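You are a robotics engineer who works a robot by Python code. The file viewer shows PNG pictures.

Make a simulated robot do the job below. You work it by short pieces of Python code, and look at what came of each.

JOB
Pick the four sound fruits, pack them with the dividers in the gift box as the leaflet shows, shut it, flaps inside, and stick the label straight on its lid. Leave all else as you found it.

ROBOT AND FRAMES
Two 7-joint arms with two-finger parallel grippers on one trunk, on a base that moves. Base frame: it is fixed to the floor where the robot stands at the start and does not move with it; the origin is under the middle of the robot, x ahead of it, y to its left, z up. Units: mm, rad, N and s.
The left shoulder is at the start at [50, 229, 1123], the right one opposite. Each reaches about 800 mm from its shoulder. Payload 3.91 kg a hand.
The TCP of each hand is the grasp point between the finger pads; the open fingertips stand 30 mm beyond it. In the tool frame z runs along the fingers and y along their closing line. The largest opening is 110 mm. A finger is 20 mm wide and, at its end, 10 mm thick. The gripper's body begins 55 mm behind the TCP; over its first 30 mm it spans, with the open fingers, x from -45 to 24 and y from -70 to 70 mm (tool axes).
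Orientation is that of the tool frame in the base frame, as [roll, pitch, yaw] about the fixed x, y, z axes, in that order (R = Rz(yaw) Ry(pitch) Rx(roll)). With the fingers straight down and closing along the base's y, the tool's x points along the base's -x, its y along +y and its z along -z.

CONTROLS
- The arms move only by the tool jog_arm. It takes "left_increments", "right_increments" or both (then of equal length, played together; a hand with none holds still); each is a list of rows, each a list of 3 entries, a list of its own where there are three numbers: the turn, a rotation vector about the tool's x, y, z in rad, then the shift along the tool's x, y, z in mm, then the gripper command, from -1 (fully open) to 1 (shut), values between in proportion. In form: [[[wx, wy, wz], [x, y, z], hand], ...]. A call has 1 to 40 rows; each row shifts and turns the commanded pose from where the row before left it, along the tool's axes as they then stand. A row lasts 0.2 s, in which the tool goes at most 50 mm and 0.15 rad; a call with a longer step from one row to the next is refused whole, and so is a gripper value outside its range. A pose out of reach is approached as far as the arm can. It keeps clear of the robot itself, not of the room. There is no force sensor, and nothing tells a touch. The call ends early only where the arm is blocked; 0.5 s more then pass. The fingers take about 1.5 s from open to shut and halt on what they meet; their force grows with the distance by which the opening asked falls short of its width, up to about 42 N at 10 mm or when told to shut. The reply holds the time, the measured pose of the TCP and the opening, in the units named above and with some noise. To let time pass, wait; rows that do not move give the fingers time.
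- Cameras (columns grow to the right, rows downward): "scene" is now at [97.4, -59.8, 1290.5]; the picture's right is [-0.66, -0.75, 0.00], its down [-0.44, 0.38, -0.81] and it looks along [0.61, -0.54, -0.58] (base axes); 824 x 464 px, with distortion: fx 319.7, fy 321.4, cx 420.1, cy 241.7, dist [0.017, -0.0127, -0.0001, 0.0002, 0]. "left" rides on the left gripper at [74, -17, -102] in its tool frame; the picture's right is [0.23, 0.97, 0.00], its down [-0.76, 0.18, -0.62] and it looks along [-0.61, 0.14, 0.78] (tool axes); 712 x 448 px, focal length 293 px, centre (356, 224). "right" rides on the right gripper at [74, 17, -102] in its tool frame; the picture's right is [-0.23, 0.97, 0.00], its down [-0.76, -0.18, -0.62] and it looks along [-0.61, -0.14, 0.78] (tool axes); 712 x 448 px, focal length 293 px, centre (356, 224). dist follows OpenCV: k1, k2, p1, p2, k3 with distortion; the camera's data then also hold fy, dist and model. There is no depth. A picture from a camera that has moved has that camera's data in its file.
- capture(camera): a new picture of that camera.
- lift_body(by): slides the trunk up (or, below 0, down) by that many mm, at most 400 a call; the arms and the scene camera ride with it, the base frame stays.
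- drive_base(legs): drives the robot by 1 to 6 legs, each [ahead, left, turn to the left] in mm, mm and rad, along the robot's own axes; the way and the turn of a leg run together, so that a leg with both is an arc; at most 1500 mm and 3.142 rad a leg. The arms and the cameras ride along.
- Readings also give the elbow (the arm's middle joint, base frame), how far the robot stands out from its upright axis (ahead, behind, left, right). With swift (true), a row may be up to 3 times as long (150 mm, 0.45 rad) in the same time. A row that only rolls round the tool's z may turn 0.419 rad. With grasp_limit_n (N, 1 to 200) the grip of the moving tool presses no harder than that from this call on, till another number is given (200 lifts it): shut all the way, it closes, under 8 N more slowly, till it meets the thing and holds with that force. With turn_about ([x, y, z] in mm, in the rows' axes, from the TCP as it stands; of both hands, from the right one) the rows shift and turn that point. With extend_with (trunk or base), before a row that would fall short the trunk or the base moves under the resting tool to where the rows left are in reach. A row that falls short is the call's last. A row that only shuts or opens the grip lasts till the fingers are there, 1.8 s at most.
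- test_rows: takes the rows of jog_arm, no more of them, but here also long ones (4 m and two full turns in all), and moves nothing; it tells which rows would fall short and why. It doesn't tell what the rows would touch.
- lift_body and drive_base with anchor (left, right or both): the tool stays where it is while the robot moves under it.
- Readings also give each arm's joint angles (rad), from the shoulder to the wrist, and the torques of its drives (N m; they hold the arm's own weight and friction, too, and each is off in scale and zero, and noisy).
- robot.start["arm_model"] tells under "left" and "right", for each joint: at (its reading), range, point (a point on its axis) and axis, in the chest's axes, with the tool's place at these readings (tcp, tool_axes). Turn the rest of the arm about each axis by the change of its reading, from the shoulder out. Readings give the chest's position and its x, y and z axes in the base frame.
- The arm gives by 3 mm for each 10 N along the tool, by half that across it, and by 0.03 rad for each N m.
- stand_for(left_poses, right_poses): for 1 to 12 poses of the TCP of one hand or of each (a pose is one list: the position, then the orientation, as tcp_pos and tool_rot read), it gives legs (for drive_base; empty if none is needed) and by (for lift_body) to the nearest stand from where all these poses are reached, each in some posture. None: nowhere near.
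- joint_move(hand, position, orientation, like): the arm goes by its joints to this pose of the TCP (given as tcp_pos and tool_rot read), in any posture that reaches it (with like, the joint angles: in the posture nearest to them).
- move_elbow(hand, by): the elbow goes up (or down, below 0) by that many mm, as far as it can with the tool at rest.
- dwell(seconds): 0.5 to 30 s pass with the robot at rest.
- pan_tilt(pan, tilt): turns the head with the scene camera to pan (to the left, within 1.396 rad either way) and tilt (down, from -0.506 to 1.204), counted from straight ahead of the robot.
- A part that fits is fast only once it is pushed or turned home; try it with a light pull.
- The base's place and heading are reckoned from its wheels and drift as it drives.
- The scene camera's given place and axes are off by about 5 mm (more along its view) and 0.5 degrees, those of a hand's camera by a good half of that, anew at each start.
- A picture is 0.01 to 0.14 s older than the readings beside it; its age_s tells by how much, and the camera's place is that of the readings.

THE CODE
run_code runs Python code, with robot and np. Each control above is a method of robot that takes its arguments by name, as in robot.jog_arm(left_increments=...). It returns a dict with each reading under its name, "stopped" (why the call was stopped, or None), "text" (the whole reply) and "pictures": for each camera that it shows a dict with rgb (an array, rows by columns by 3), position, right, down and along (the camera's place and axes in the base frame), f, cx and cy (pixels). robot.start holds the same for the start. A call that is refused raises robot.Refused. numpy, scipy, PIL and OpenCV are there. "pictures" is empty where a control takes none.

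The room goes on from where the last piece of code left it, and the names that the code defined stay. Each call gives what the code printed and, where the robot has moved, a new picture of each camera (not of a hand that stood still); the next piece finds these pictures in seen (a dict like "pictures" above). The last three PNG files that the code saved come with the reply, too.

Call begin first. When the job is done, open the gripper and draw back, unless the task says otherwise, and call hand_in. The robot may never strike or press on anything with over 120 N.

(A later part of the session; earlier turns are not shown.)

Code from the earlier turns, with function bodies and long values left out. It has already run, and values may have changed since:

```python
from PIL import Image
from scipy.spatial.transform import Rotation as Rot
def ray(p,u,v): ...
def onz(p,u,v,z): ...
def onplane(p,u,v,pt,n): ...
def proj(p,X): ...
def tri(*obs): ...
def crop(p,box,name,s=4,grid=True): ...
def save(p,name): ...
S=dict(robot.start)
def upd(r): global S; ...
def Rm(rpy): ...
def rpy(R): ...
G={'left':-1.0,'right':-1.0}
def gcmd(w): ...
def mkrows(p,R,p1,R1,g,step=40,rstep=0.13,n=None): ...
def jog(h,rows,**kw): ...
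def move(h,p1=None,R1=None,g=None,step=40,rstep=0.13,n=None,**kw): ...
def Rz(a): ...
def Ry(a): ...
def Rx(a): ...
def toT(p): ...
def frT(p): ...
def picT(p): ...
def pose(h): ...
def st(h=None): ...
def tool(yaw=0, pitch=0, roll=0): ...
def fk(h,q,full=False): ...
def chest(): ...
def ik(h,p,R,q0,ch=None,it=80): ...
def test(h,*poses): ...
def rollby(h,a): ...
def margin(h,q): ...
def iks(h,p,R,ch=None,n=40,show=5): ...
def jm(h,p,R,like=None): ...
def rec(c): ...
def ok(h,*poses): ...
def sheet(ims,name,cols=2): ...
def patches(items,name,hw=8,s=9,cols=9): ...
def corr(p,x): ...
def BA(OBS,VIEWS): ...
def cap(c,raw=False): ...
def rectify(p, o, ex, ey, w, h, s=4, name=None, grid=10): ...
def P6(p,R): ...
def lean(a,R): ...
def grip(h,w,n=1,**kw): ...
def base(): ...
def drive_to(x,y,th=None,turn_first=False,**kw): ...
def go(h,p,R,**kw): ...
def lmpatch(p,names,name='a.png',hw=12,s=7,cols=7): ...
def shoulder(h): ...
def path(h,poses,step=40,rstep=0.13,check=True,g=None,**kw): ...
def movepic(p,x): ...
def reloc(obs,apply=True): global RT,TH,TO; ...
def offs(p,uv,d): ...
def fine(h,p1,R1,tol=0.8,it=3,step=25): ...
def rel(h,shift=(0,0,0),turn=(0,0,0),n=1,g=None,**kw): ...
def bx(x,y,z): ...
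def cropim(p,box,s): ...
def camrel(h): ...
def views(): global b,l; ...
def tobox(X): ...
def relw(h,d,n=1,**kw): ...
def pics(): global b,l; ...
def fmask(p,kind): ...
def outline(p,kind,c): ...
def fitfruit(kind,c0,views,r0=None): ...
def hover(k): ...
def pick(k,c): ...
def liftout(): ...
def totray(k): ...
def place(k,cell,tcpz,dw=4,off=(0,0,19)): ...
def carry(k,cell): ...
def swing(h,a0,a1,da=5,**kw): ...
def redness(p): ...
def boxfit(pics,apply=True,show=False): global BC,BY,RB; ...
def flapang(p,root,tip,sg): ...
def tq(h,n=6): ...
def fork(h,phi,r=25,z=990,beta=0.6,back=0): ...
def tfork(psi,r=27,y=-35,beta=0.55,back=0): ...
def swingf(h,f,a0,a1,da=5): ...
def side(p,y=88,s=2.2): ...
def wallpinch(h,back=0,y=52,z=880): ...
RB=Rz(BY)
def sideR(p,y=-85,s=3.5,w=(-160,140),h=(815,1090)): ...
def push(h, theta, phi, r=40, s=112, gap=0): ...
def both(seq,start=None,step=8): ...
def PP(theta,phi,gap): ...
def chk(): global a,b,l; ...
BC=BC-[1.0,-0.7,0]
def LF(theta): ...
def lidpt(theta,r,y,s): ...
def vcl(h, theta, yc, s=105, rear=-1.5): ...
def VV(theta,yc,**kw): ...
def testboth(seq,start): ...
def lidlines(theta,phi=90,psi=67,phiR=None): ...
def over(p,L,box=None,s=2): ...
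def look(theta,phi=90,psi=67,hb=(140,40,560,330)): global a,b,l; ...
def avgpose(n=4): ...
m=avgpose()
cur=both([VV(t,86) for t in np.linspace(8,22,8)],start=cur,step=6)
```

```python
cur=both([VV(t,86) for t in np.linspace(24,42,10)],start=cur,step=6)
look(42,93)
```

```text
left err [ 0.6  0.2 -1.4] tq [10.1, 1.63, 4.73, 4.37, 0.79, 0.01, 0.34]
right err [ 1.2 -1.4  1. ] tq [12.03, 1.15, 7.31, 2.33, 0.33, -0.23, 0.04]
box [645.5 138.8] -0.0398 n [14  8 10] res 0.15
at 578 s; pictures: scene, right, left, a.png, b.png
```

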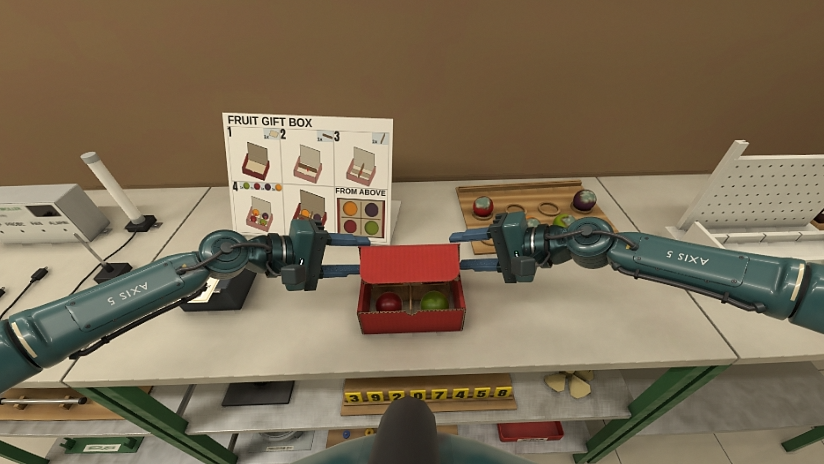

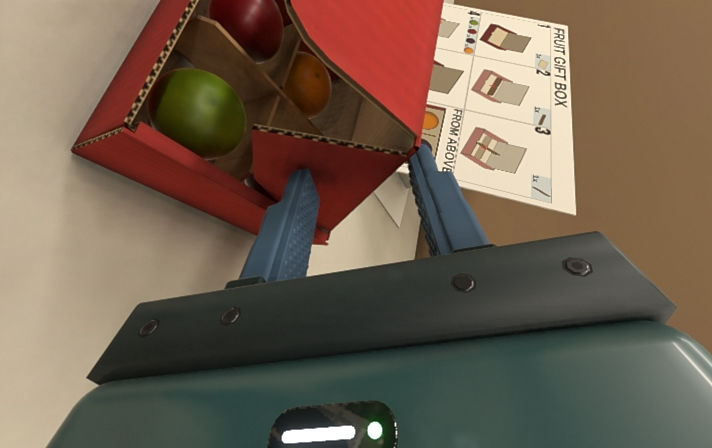

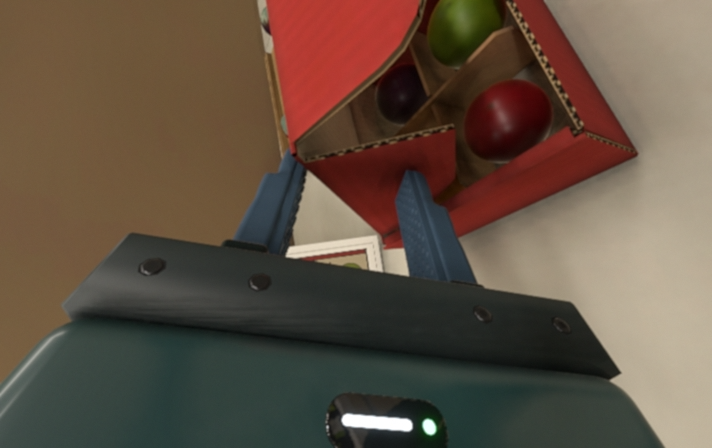

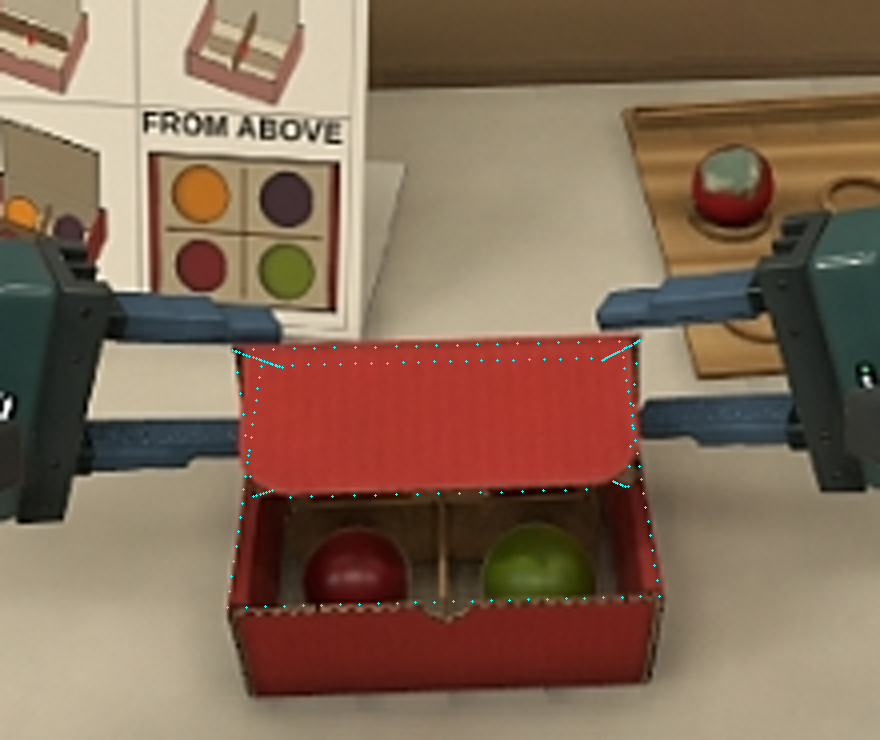

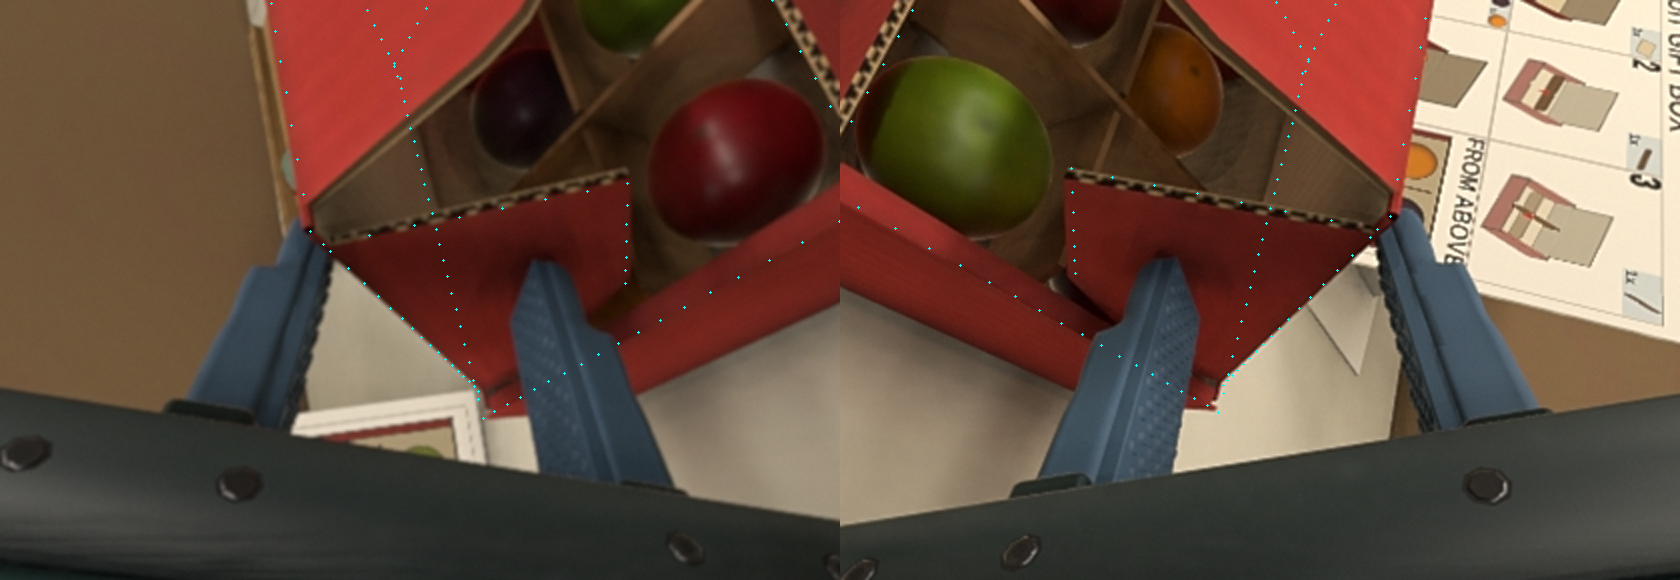

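```python
cur=both([VV(t,y) for t,y in zip(np.linspace(44,53,6),[86,86,86.5,87.5,88.5,89.5])],start=cur,step=6)
look(52.5,90)
```

```text
left err [-0.2  0.8 -0.8] tq [9.03, 3.95, 4.54, 3.61, 0.52, -0.14, 0.28]
right err [ 1.3 -0.5  0.4] tq [11.5, 3.23, 7.05, 2.85, 0.27, -0.25, 0.05]
box [645.1 139.5] -0.0276 n [14 10 10] res 0.25
at 580 s; pictures: scene, right, left, a.png, b.png
```

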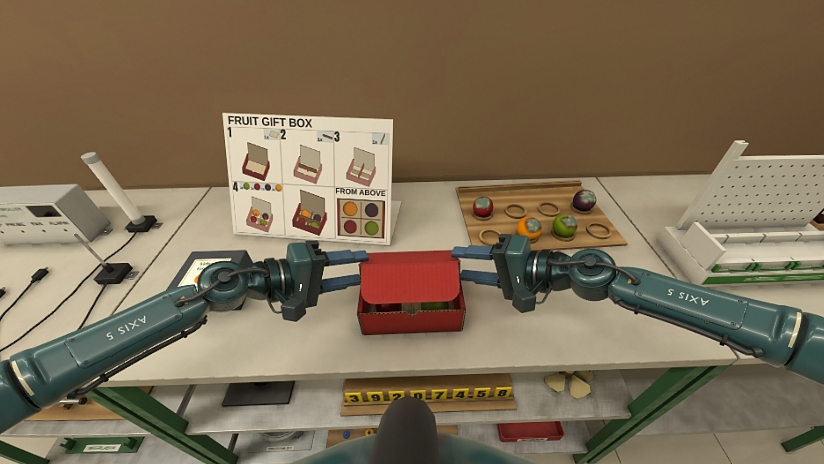

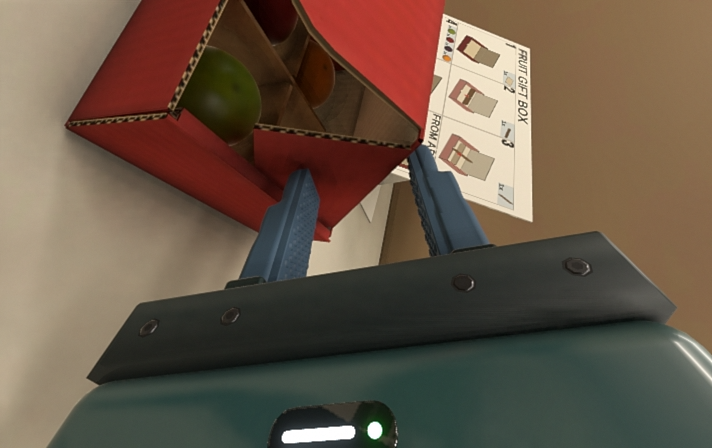

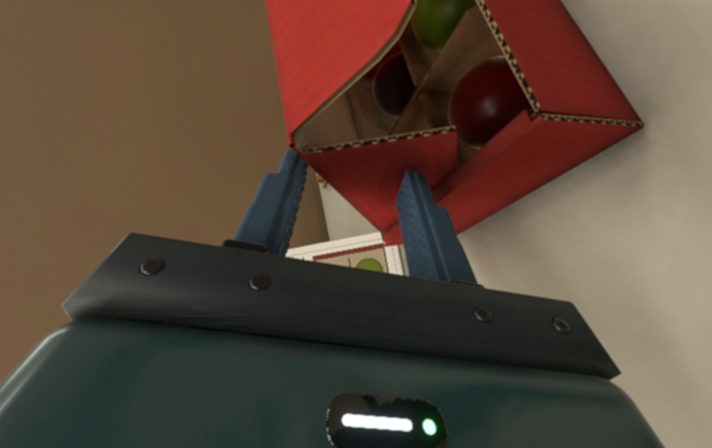

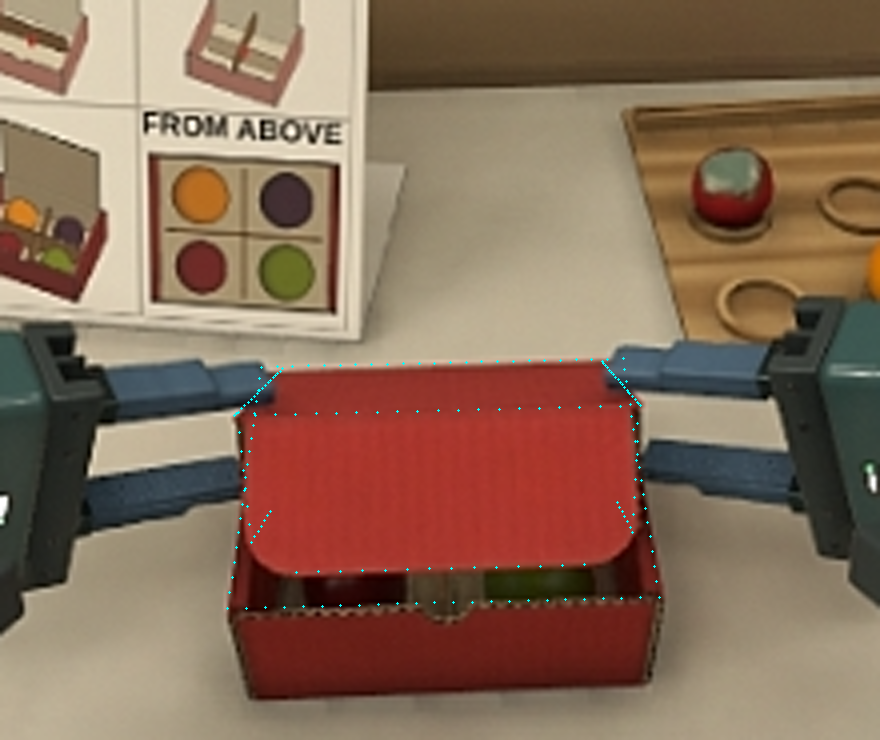

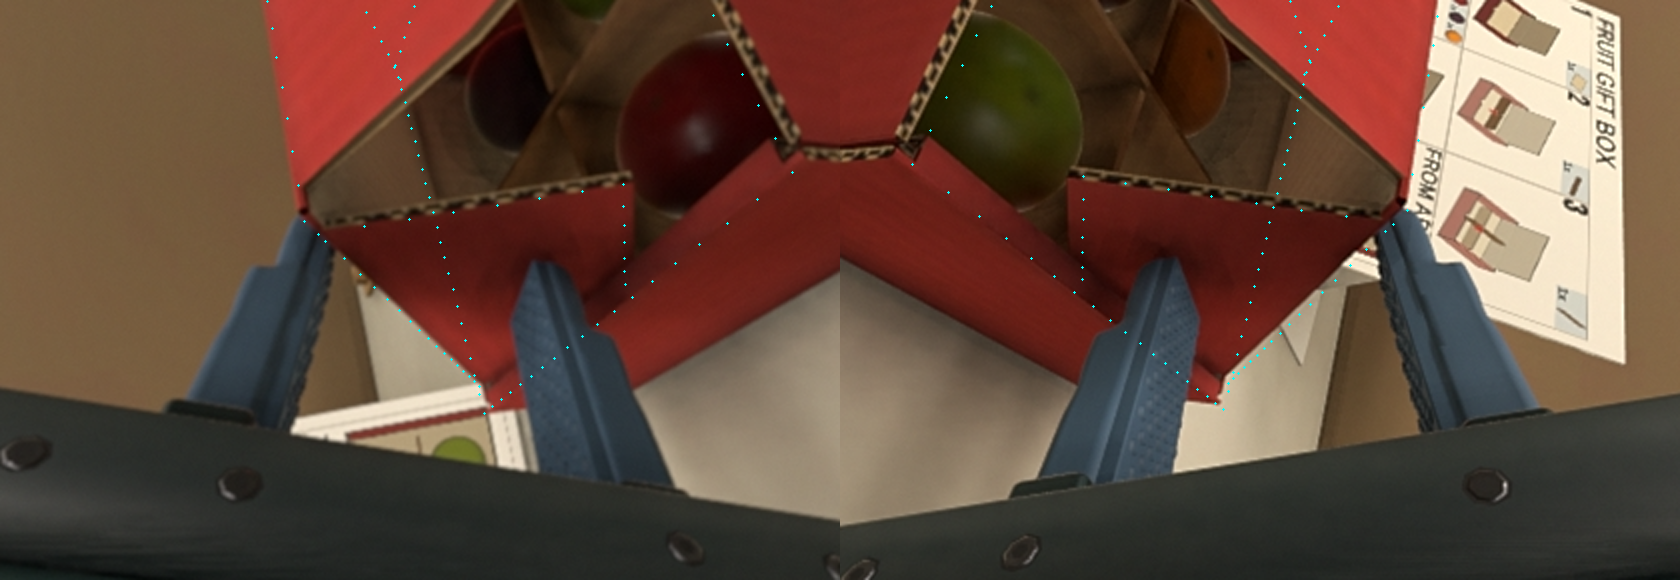

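```python
cur=both([VV(t,y) for t,y in zip(np.linspace(54.5,61.5,5),[90.5,91,91.5,91.5,91.5])],start=cur,step=6)
look(61,89)
```

```text
left err [-0.7  2.  -1.2] tq [8.68, 4.4, 4.42, 4.29, 0.61, -0.11, 0.32]
right err [ 1.7 -1.1  0.4] tq [9.95, 4.37, 6.32, 3.67, 0.3, -0.24, 0.07]
box [645.  139.5] -0.0314 n [14 11 12] res 0.25
at 582 s; pictures: scene, right, left, a.png, b.png
```

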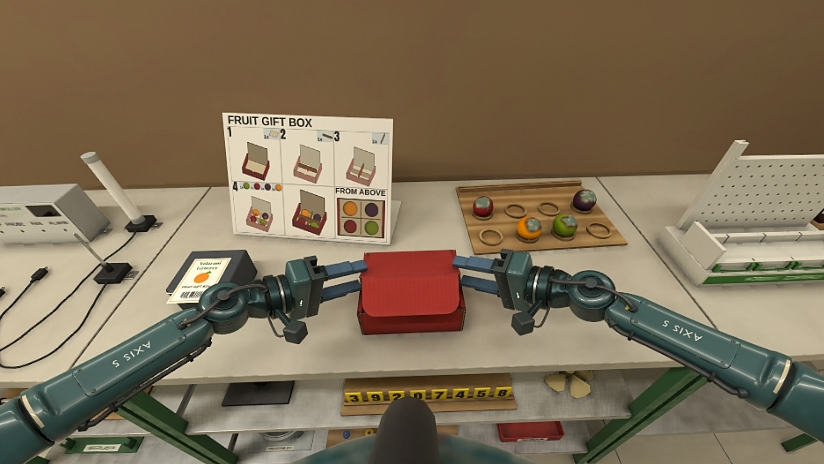

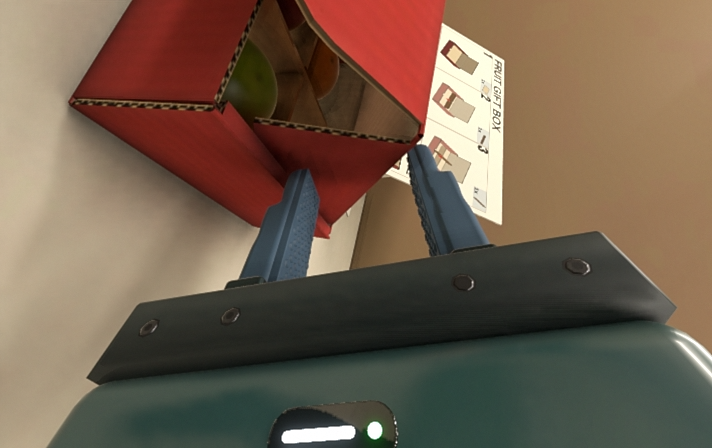

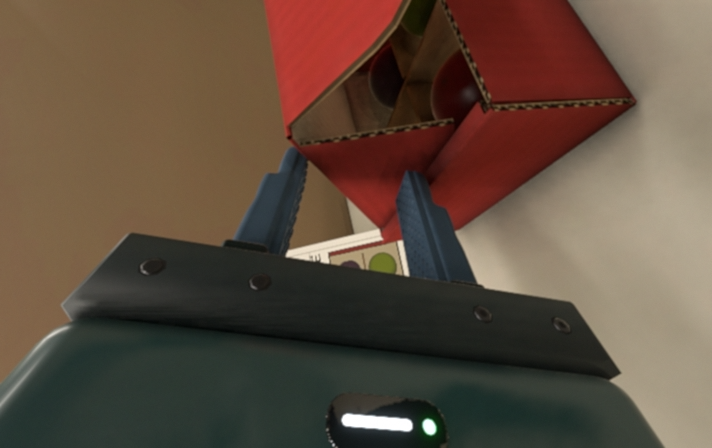

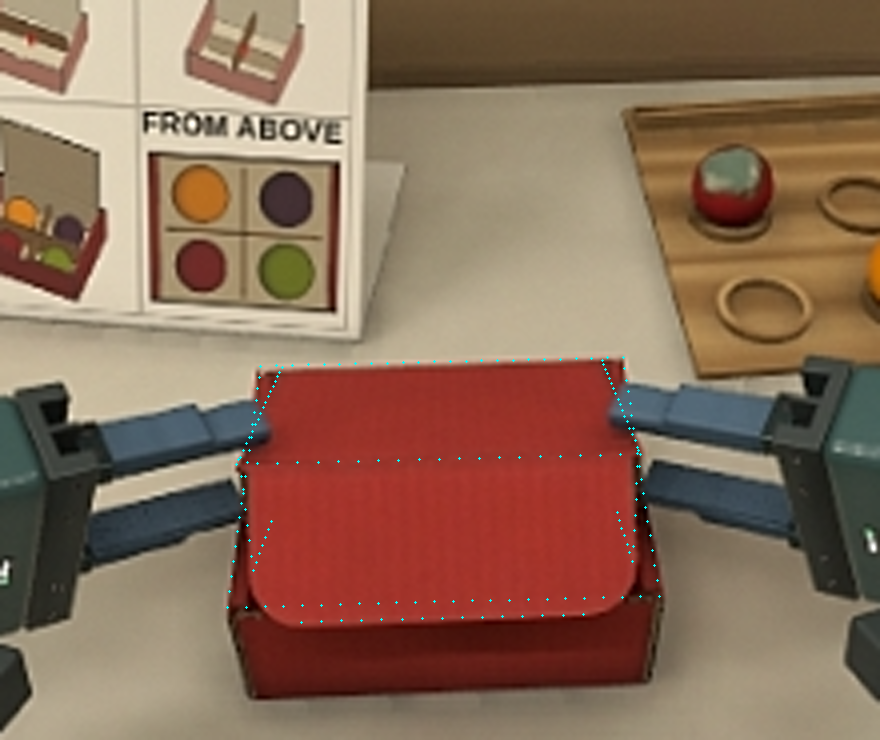

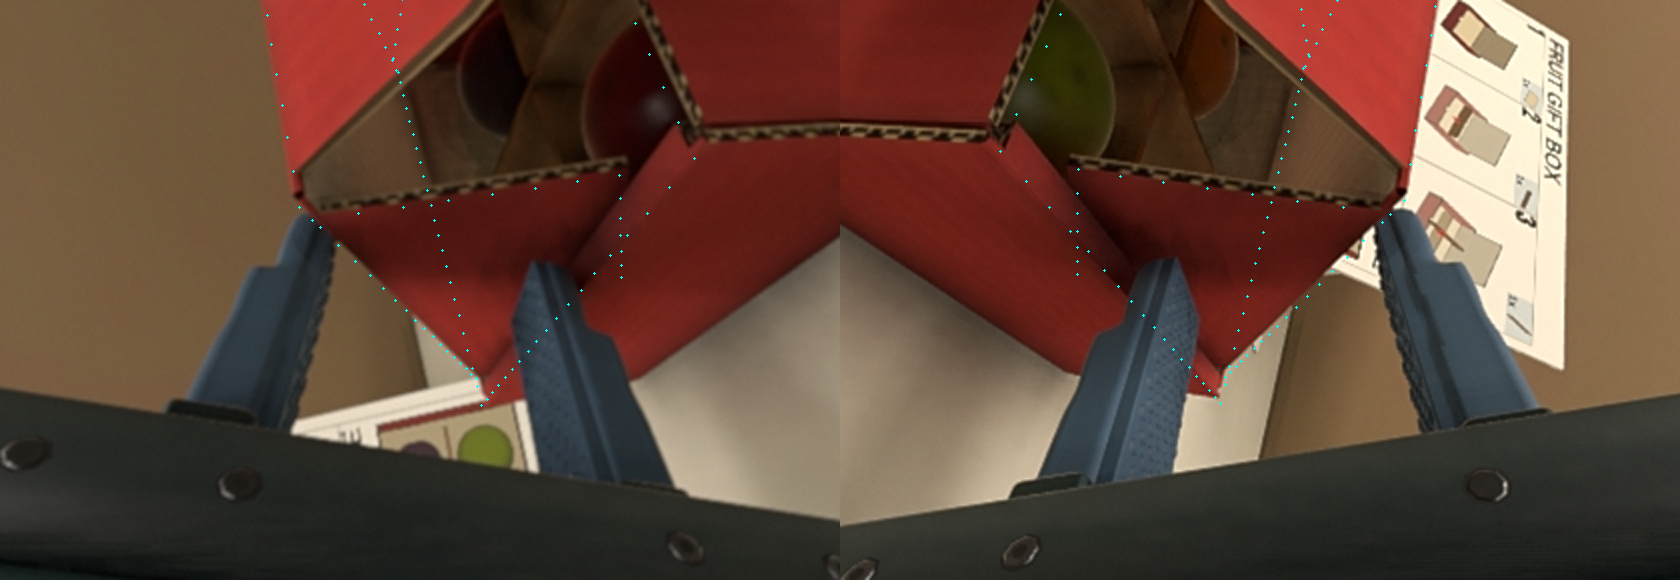

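```python
cur=both([VV(t,y) for t,y in zip(np.linspace(60,55,4),[92,92.5,93,93])],start=cur,step=6)
look(60,89)
```

```text
left err [ 1.3  2.5 -0.8] tq [8.22, 3.17, 4.7, 4.37, 0.66, -0.17, 0.27]
right err [ 2.4 -0.7  0.7] tq [9.91, 3.34, 6.58, 3.46, 0.34, -0.4, 0.02]
box [645.1 139.4] -0.0325 n [14 10 10] res 0.19
at 584 s; pictures: scene, right, left, a.png, b.png
```

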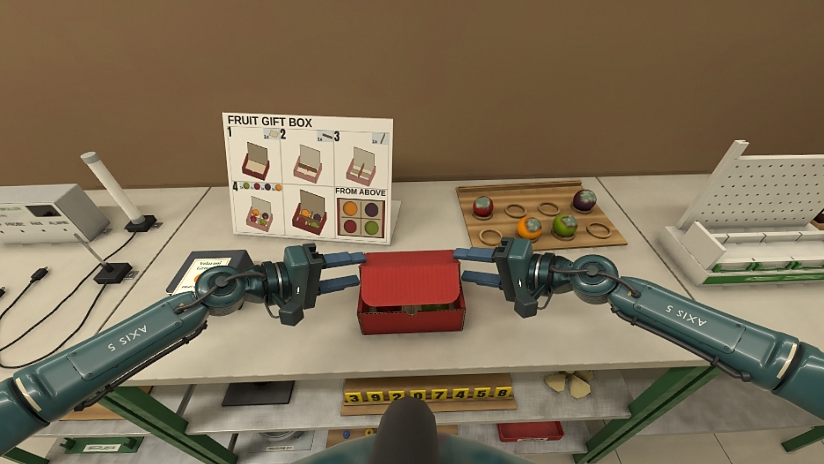

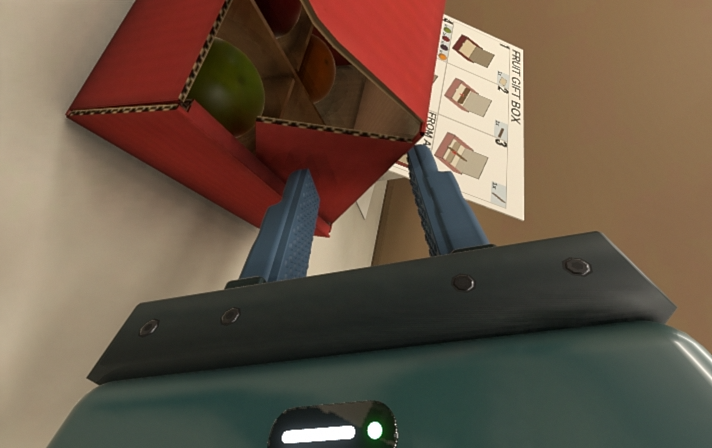

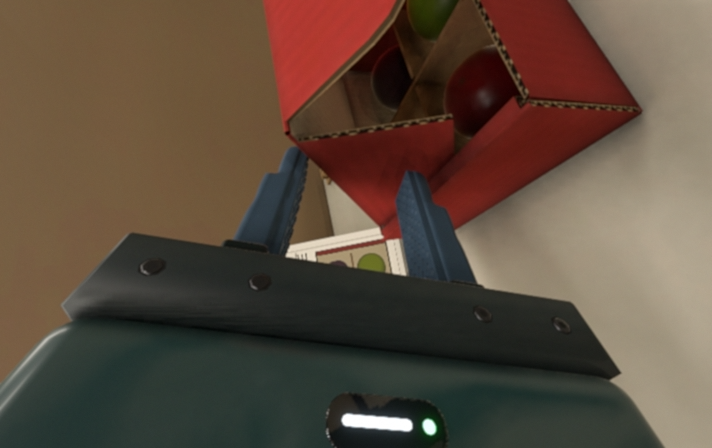

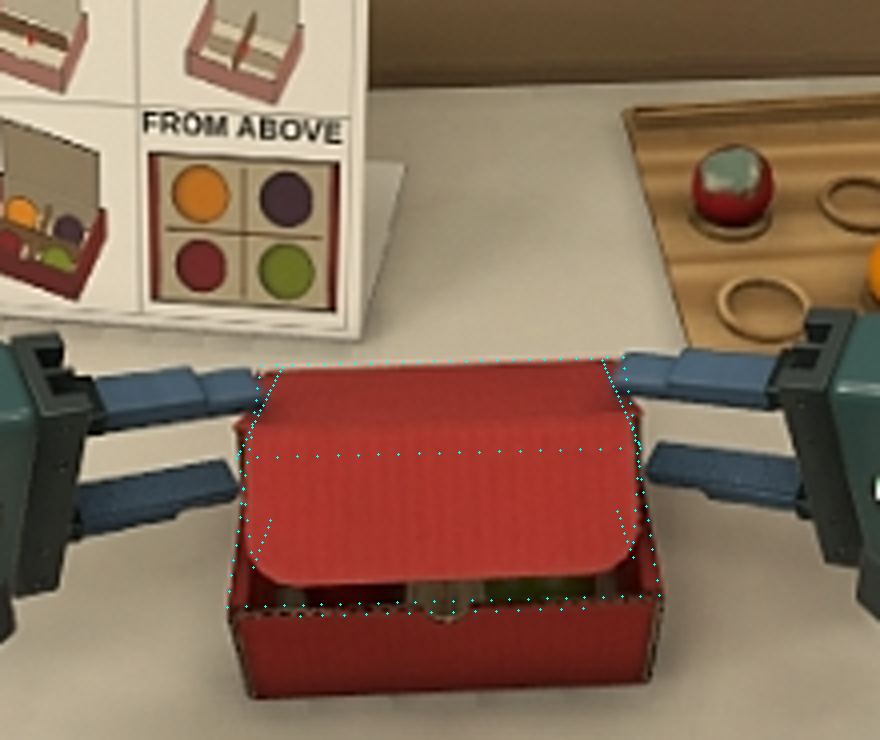

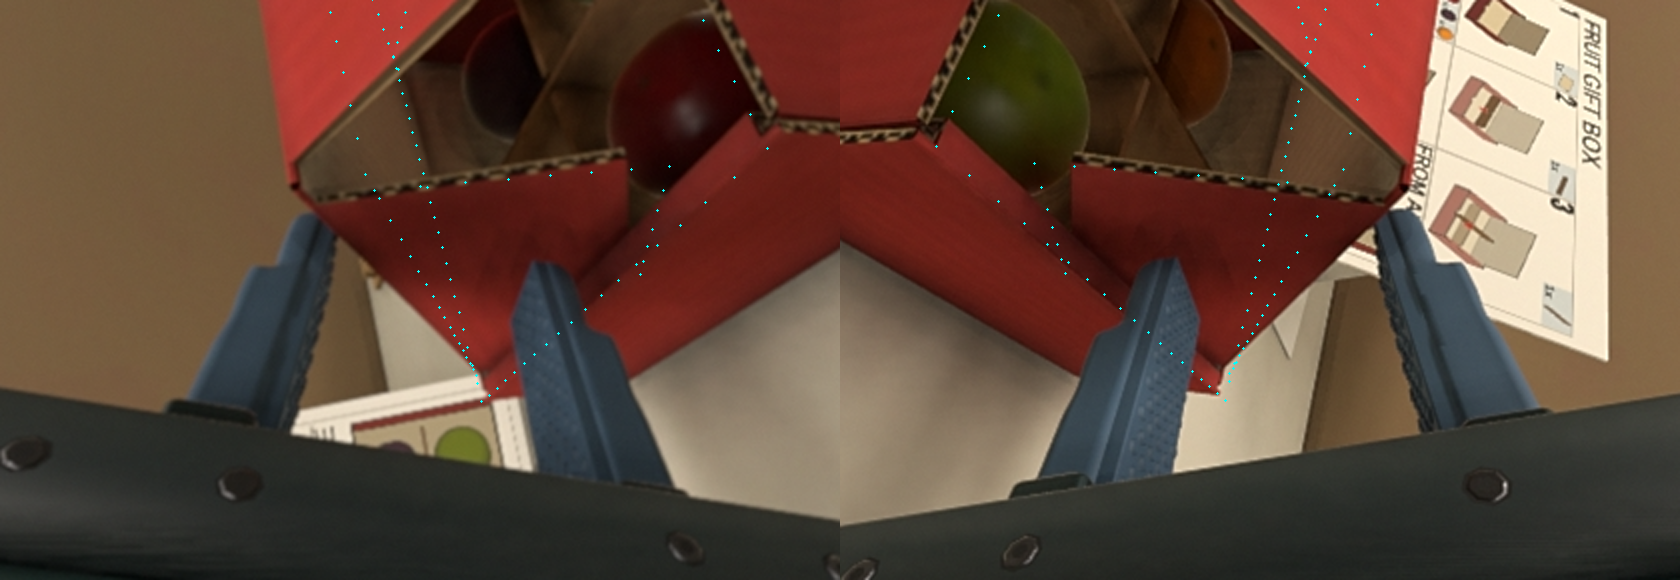

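```python
a=cap('scene'); boxfit([a],apply=True); BC=BC-[1.0,-0.7,0]; BY=-0.032; RB=Rz(BY)
m=avgpose()
cur=both([VV(55,90.5),VV(58,90),VV(60.5,90)],start=m,step=4)
look(60,89)
def strad(alpha,h='right',xB=15,yT=42,zA0=878,beta=0.35,dx=0,dz=0,a0=29):
    sg=-1 if h=='right' else 1
    zB=lambda al: 896+1.5/np.cos(np.radians(al))+(76-xB)*np.tan(np.radians(al))
    ws=(zB(a0)-zA0)/np.cos(beta); wc=78.5-xB; w=np.hypot(ws,wc); k=np.arctan2(ws,wc)
    yi=np.array([0,-sg,0.]); ez=np.array([0,0,1.]); ex=np.array([1.,0,0])
    v=yi*np.cos(beta)-ez*np.sin(beta); ww=yi*np.sin(beta)+ez*np.cos(beta)
    u=-ex*np.cos(k)+ww*np.sin(k); n=ex*np.sin(k)+ww*np.cos(k)
    T=np.array([xB+dx,0,zB(alpha)+dz])-w/2*u+10*n; T[1]=sg*yT
    strad.w=w
    return bx(*(T-30*v)),RB@np.c_[n,np.cross(v,n),v]
p,R=strad(29); print(strad.w,tobox(p),(RB.T@R).round(2)); st()
p0,R0=cur['right']; p1=p0+RB@[0,-40,20]
print(ok('right',(p1,R0),(p1+[0,0,50],R0),(strad(29,dx=6,dz=45,yT=130)[0],R),strad(29,dx=6,dz=15),strad(29),strad(15)))
_=iks('right',p,R)
```

```text
box [645.1 139.5] -0.0326 n [14 11 10] res 0.25
left err [-0.5 -1.1 -0.3] tq [8.35, 4.21, 4.11, 4.62, 0.56, -0.16, 0.35]
right err [-0.8  0.   0.3] tq [9.59, 3.6, 6.09, 4.17, 0.42, -0.19, 0.06]
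box [643.7 139.1] -0.0203 n [14 10 10] res 0.2
85.3186071406853 [ 53.429 -70.181 922.042] [[ 0.67  0.74  0.  ]
 [ 0.26 -0.23  0.94]
 [ 0.7  -0.63 -0.34]]
left [606.9 252.1 946.9] z [ 0.465 -0.841 -0.278] y [ 0.008  0.318 -0.948] w 48.2 q [ 0.41  0.84 -0.82  1.76 -1.21  0.36 -2.87] el [ 288.  598. 1046.]
right [599.6  29.9 947.5] z [ 0.515  0.809 -0.284] y [0.013 0.324 0.946] w 47.5 q [ 0.55  0.81 -0.97  1.71 -1.13  0.36 -2.91] el [ 262. -294. 1050.]
t 587.8 base [112.5 154.3] -0.063 chest [ 111.  159. 1239.] stopped None
True
0.57 [ 1.22  0.24 -1.91  0.52 -0.    1.19 -1.26] [ 427. -148. 1129.]
0.57 [ 1.2   0.25 -1.8   0.52 -0.11  1.19 -1.23] [ 424. -150. 1123.]
0.56 [ 1.08  0.25 -1.34  0.52 -0.59  1.23 -1.11] [ 413. -149. 1099.]
0.56 [ 1.08  0.25 -1.35  0.52 -0.58  1.23 -1.12] [ 414. -149. 1100.]
0.56 [ 1.02  0.23 -1.09  0.52 -0.84  1.28 -1.06] [ 408. -144. 1087.]
at 588 s; pictures: scene, right, left, a.png, b.png
```

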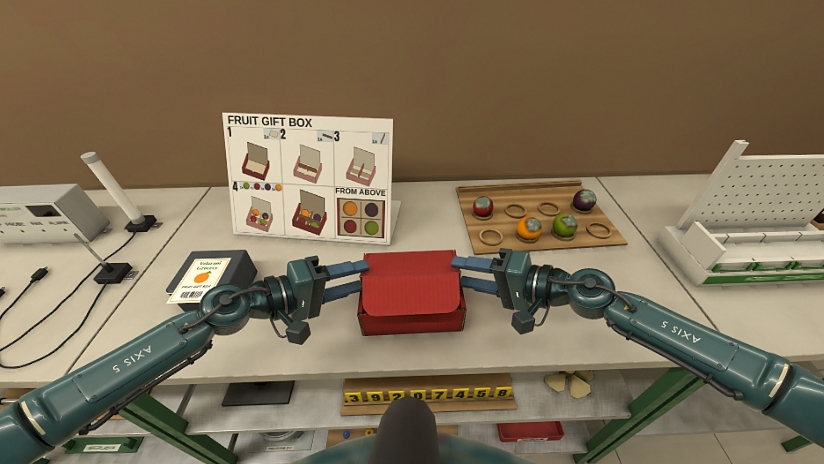

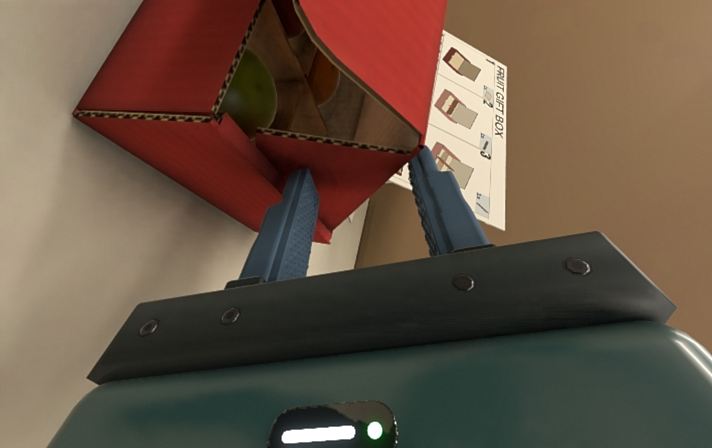

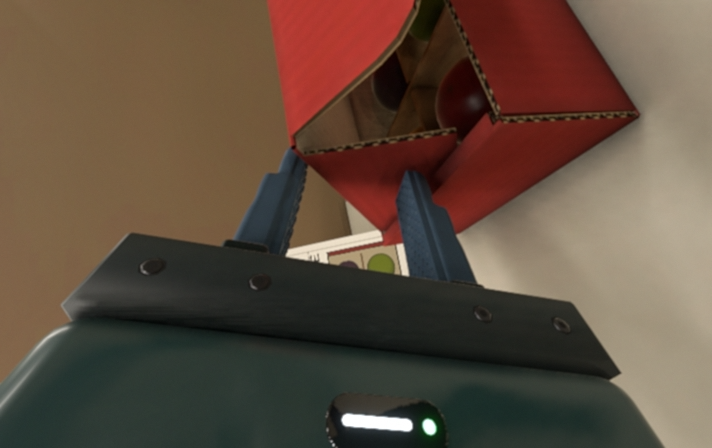

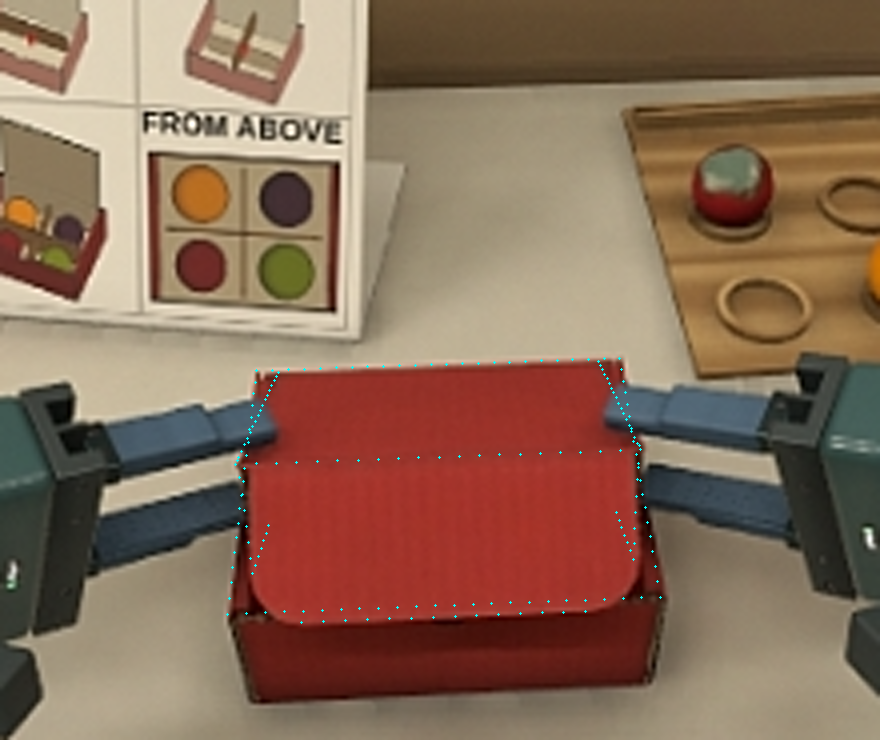

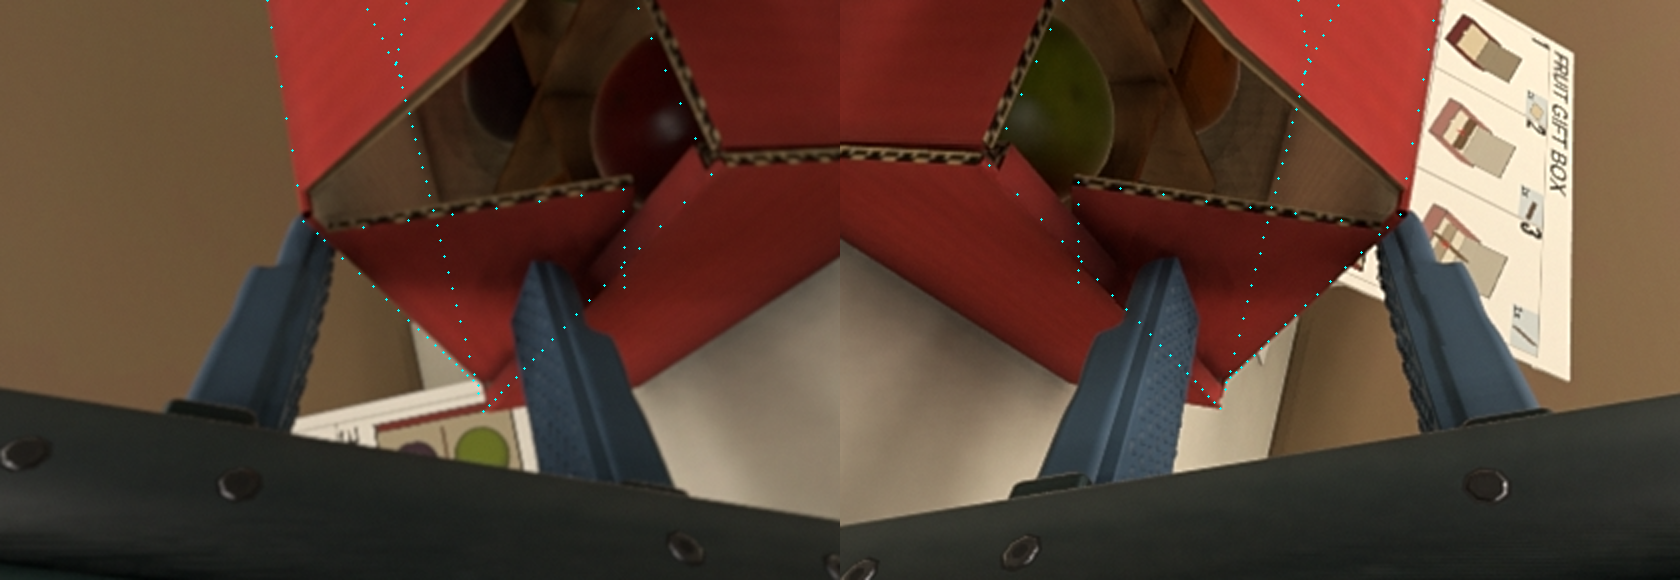

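```python
path('right',[vcl('right',57,92),vcl('right',55,100),vcl('right',55,135)],step=8)
a=cap('scene'); boxfit([a],apply=False)
p0,R0=pose('right'); p,R=strad(29,dx=6,dz=45,yT=130)
path('right',[(p0+[0,0,45],R0),(p,R)],step=25)
print(grip('right',strad.w)); st('right')
look(60,89,hb=(100,0,620,330))
```

```text
box [643.8 139.1] -0.0198 n [14 10 14] res 0.2
85.7
right [698.6 -18.8 967.5] z [ 0.03   0.941 -0.337] y [ 0.737 -0.249 -0.628] w 85.7 q [ 1.12  0.41 -1.22  0.55 -0.67  1.4  -1.07] el [ 404. -198. 1119.]
t 595.4 base [112.5 154.3] -0.063 chest [ 112.  159. 1239.] stopped None
box [643.6 139.2] -0.0202 n [14 10 14] res 0.19
at 595 s; pictures: scene, right, a.png
```

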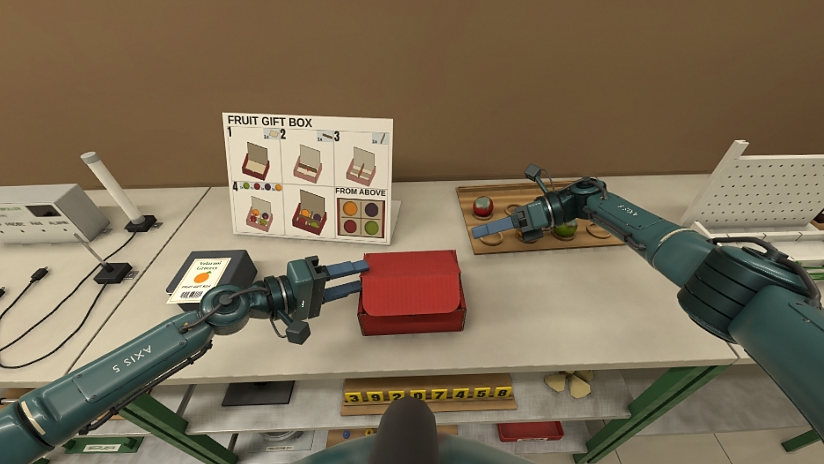

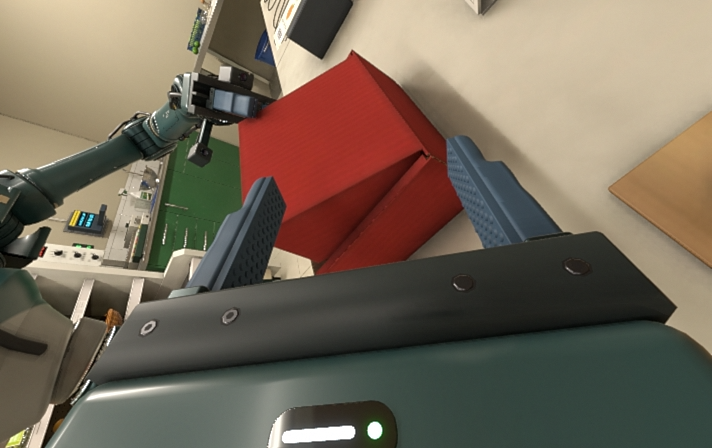

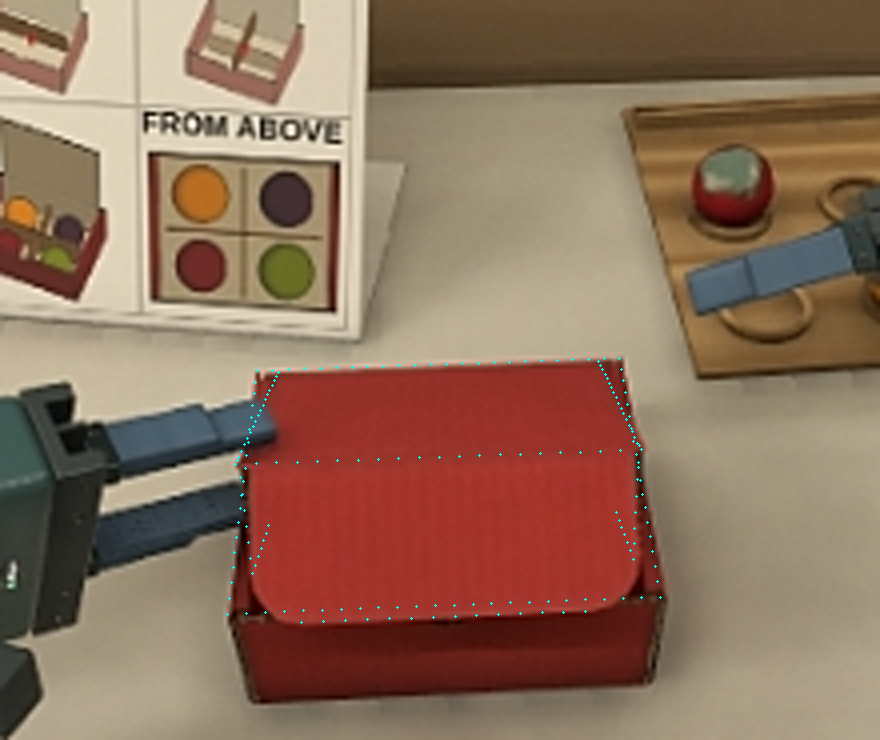

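```python
a=cap('scene'); boxfit([a],apply=True); BC=BC-[1.0,-0.7,0]
path('right',[strad(29,dx=5,dz=40),strad(29,dx=4,dz=10)],step=15)
fine('right',*strad(29,dx=4,dz=10))
b=cap('right'); L=lidlines(60,89)+[[bx(77.7,-99.2,822),bx(77.7,99.2,822)],[bx(77.7,-99.2,822),bx(77.7,-99.2,896)]]
Image.fromarray(over(b,L,(150,0,600,300),3)).save('b.png')
st('right')
```

```text
box [643.6 139.1] -0.0192 n [14 10 14] res 0.17
fine right [-0.  -1.9 -0.2] [-0.005  0.002 -0.003] 2
right [698.7  66.6 931.8] z [ 0.016  0.941 -0.339] y [ 0.742 -0.238 -0.627] w 85.7 q [ 1.08  0.22 -1.23  0.47 -0.7   1.3  -1.1 ] el [ 414. -142. 1099.]
t 600.8 base [112.5 154.3] -0.063 chest [ 112.  159. 1239.] stopped None
at 601 s; pictures: scene, right, b.png
```

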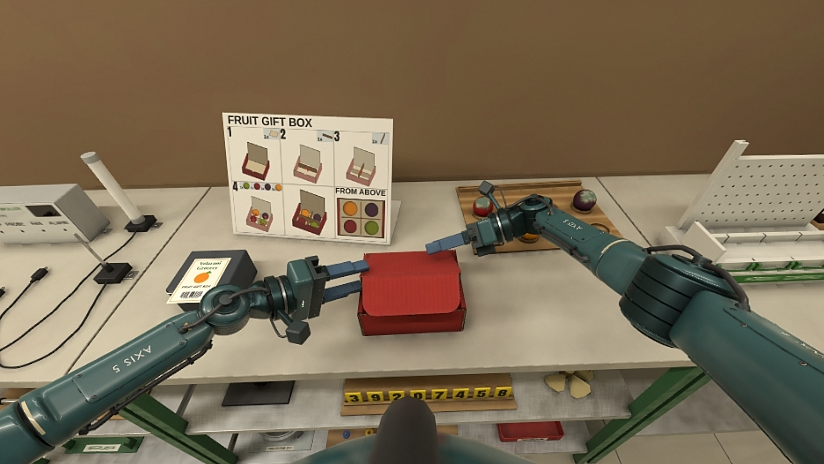

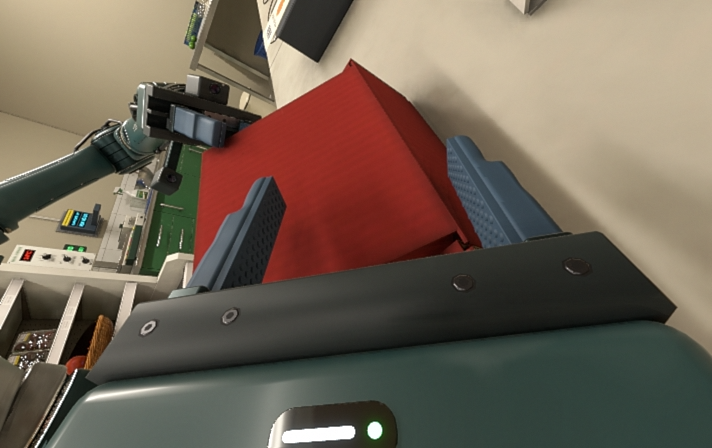

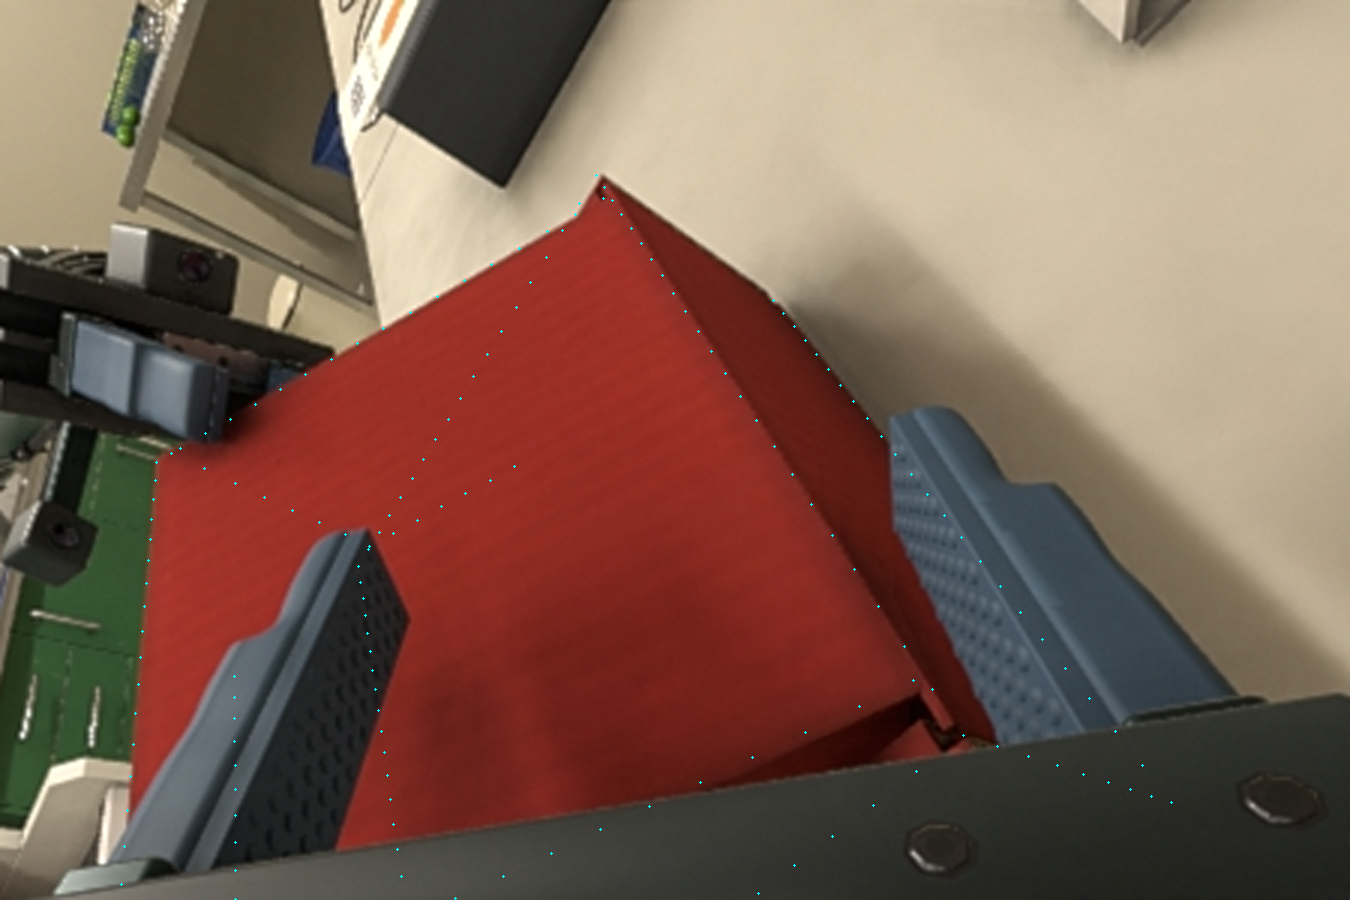

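```python
m=avgpose(3)
def mv(h,seq,step=4,wait=0.5):
    global cur
    rows=[]; c=cur[h]
    for e in seq: rows+=mkrows(*c,*e,G[h],step,0.12); c=e
    t=robot.test_rows(**{h+'_increments':rows[:40]})
    if 'every row is in reach' not in t['text']: raise RuntimeError(t['text'])
    r=jog(h,rows); cur=dict(cur); cur[h]=c
    upd(robot.dwell(seconds=wait)); p,R=pose(h)
    print(h,'err',(RB.T@(p-c[0])).round(1),'tq',S[h+'_joint torques'])
    if r['stopped']: raise RuntimeError('stopped')
cur=m
mv('right',[strad(29,dx=0.5,dz=3),strad(28.5,dx=0.5)],step=3)
mv('left',[vcl('left',58,91),vcl('left',55,92)],step=3)
look(60,89,hb=(150,0,570,300))
```

```text
right err [0.1 0.9 1. ] tq [16.13, 0.78, 3.51, 2.48, 0.85, 0.32, -0.02]
left err [-2.2 -1.7 -1.4] tq [8.4, 3.76, 5.12, 4.33, 0.62, -0.39, 0.3]
box [643.3 139. ] -0.0152 n [14 11 14] res 0.19
at 606 s; pictures: scene, right, left, a.png, b.png
```

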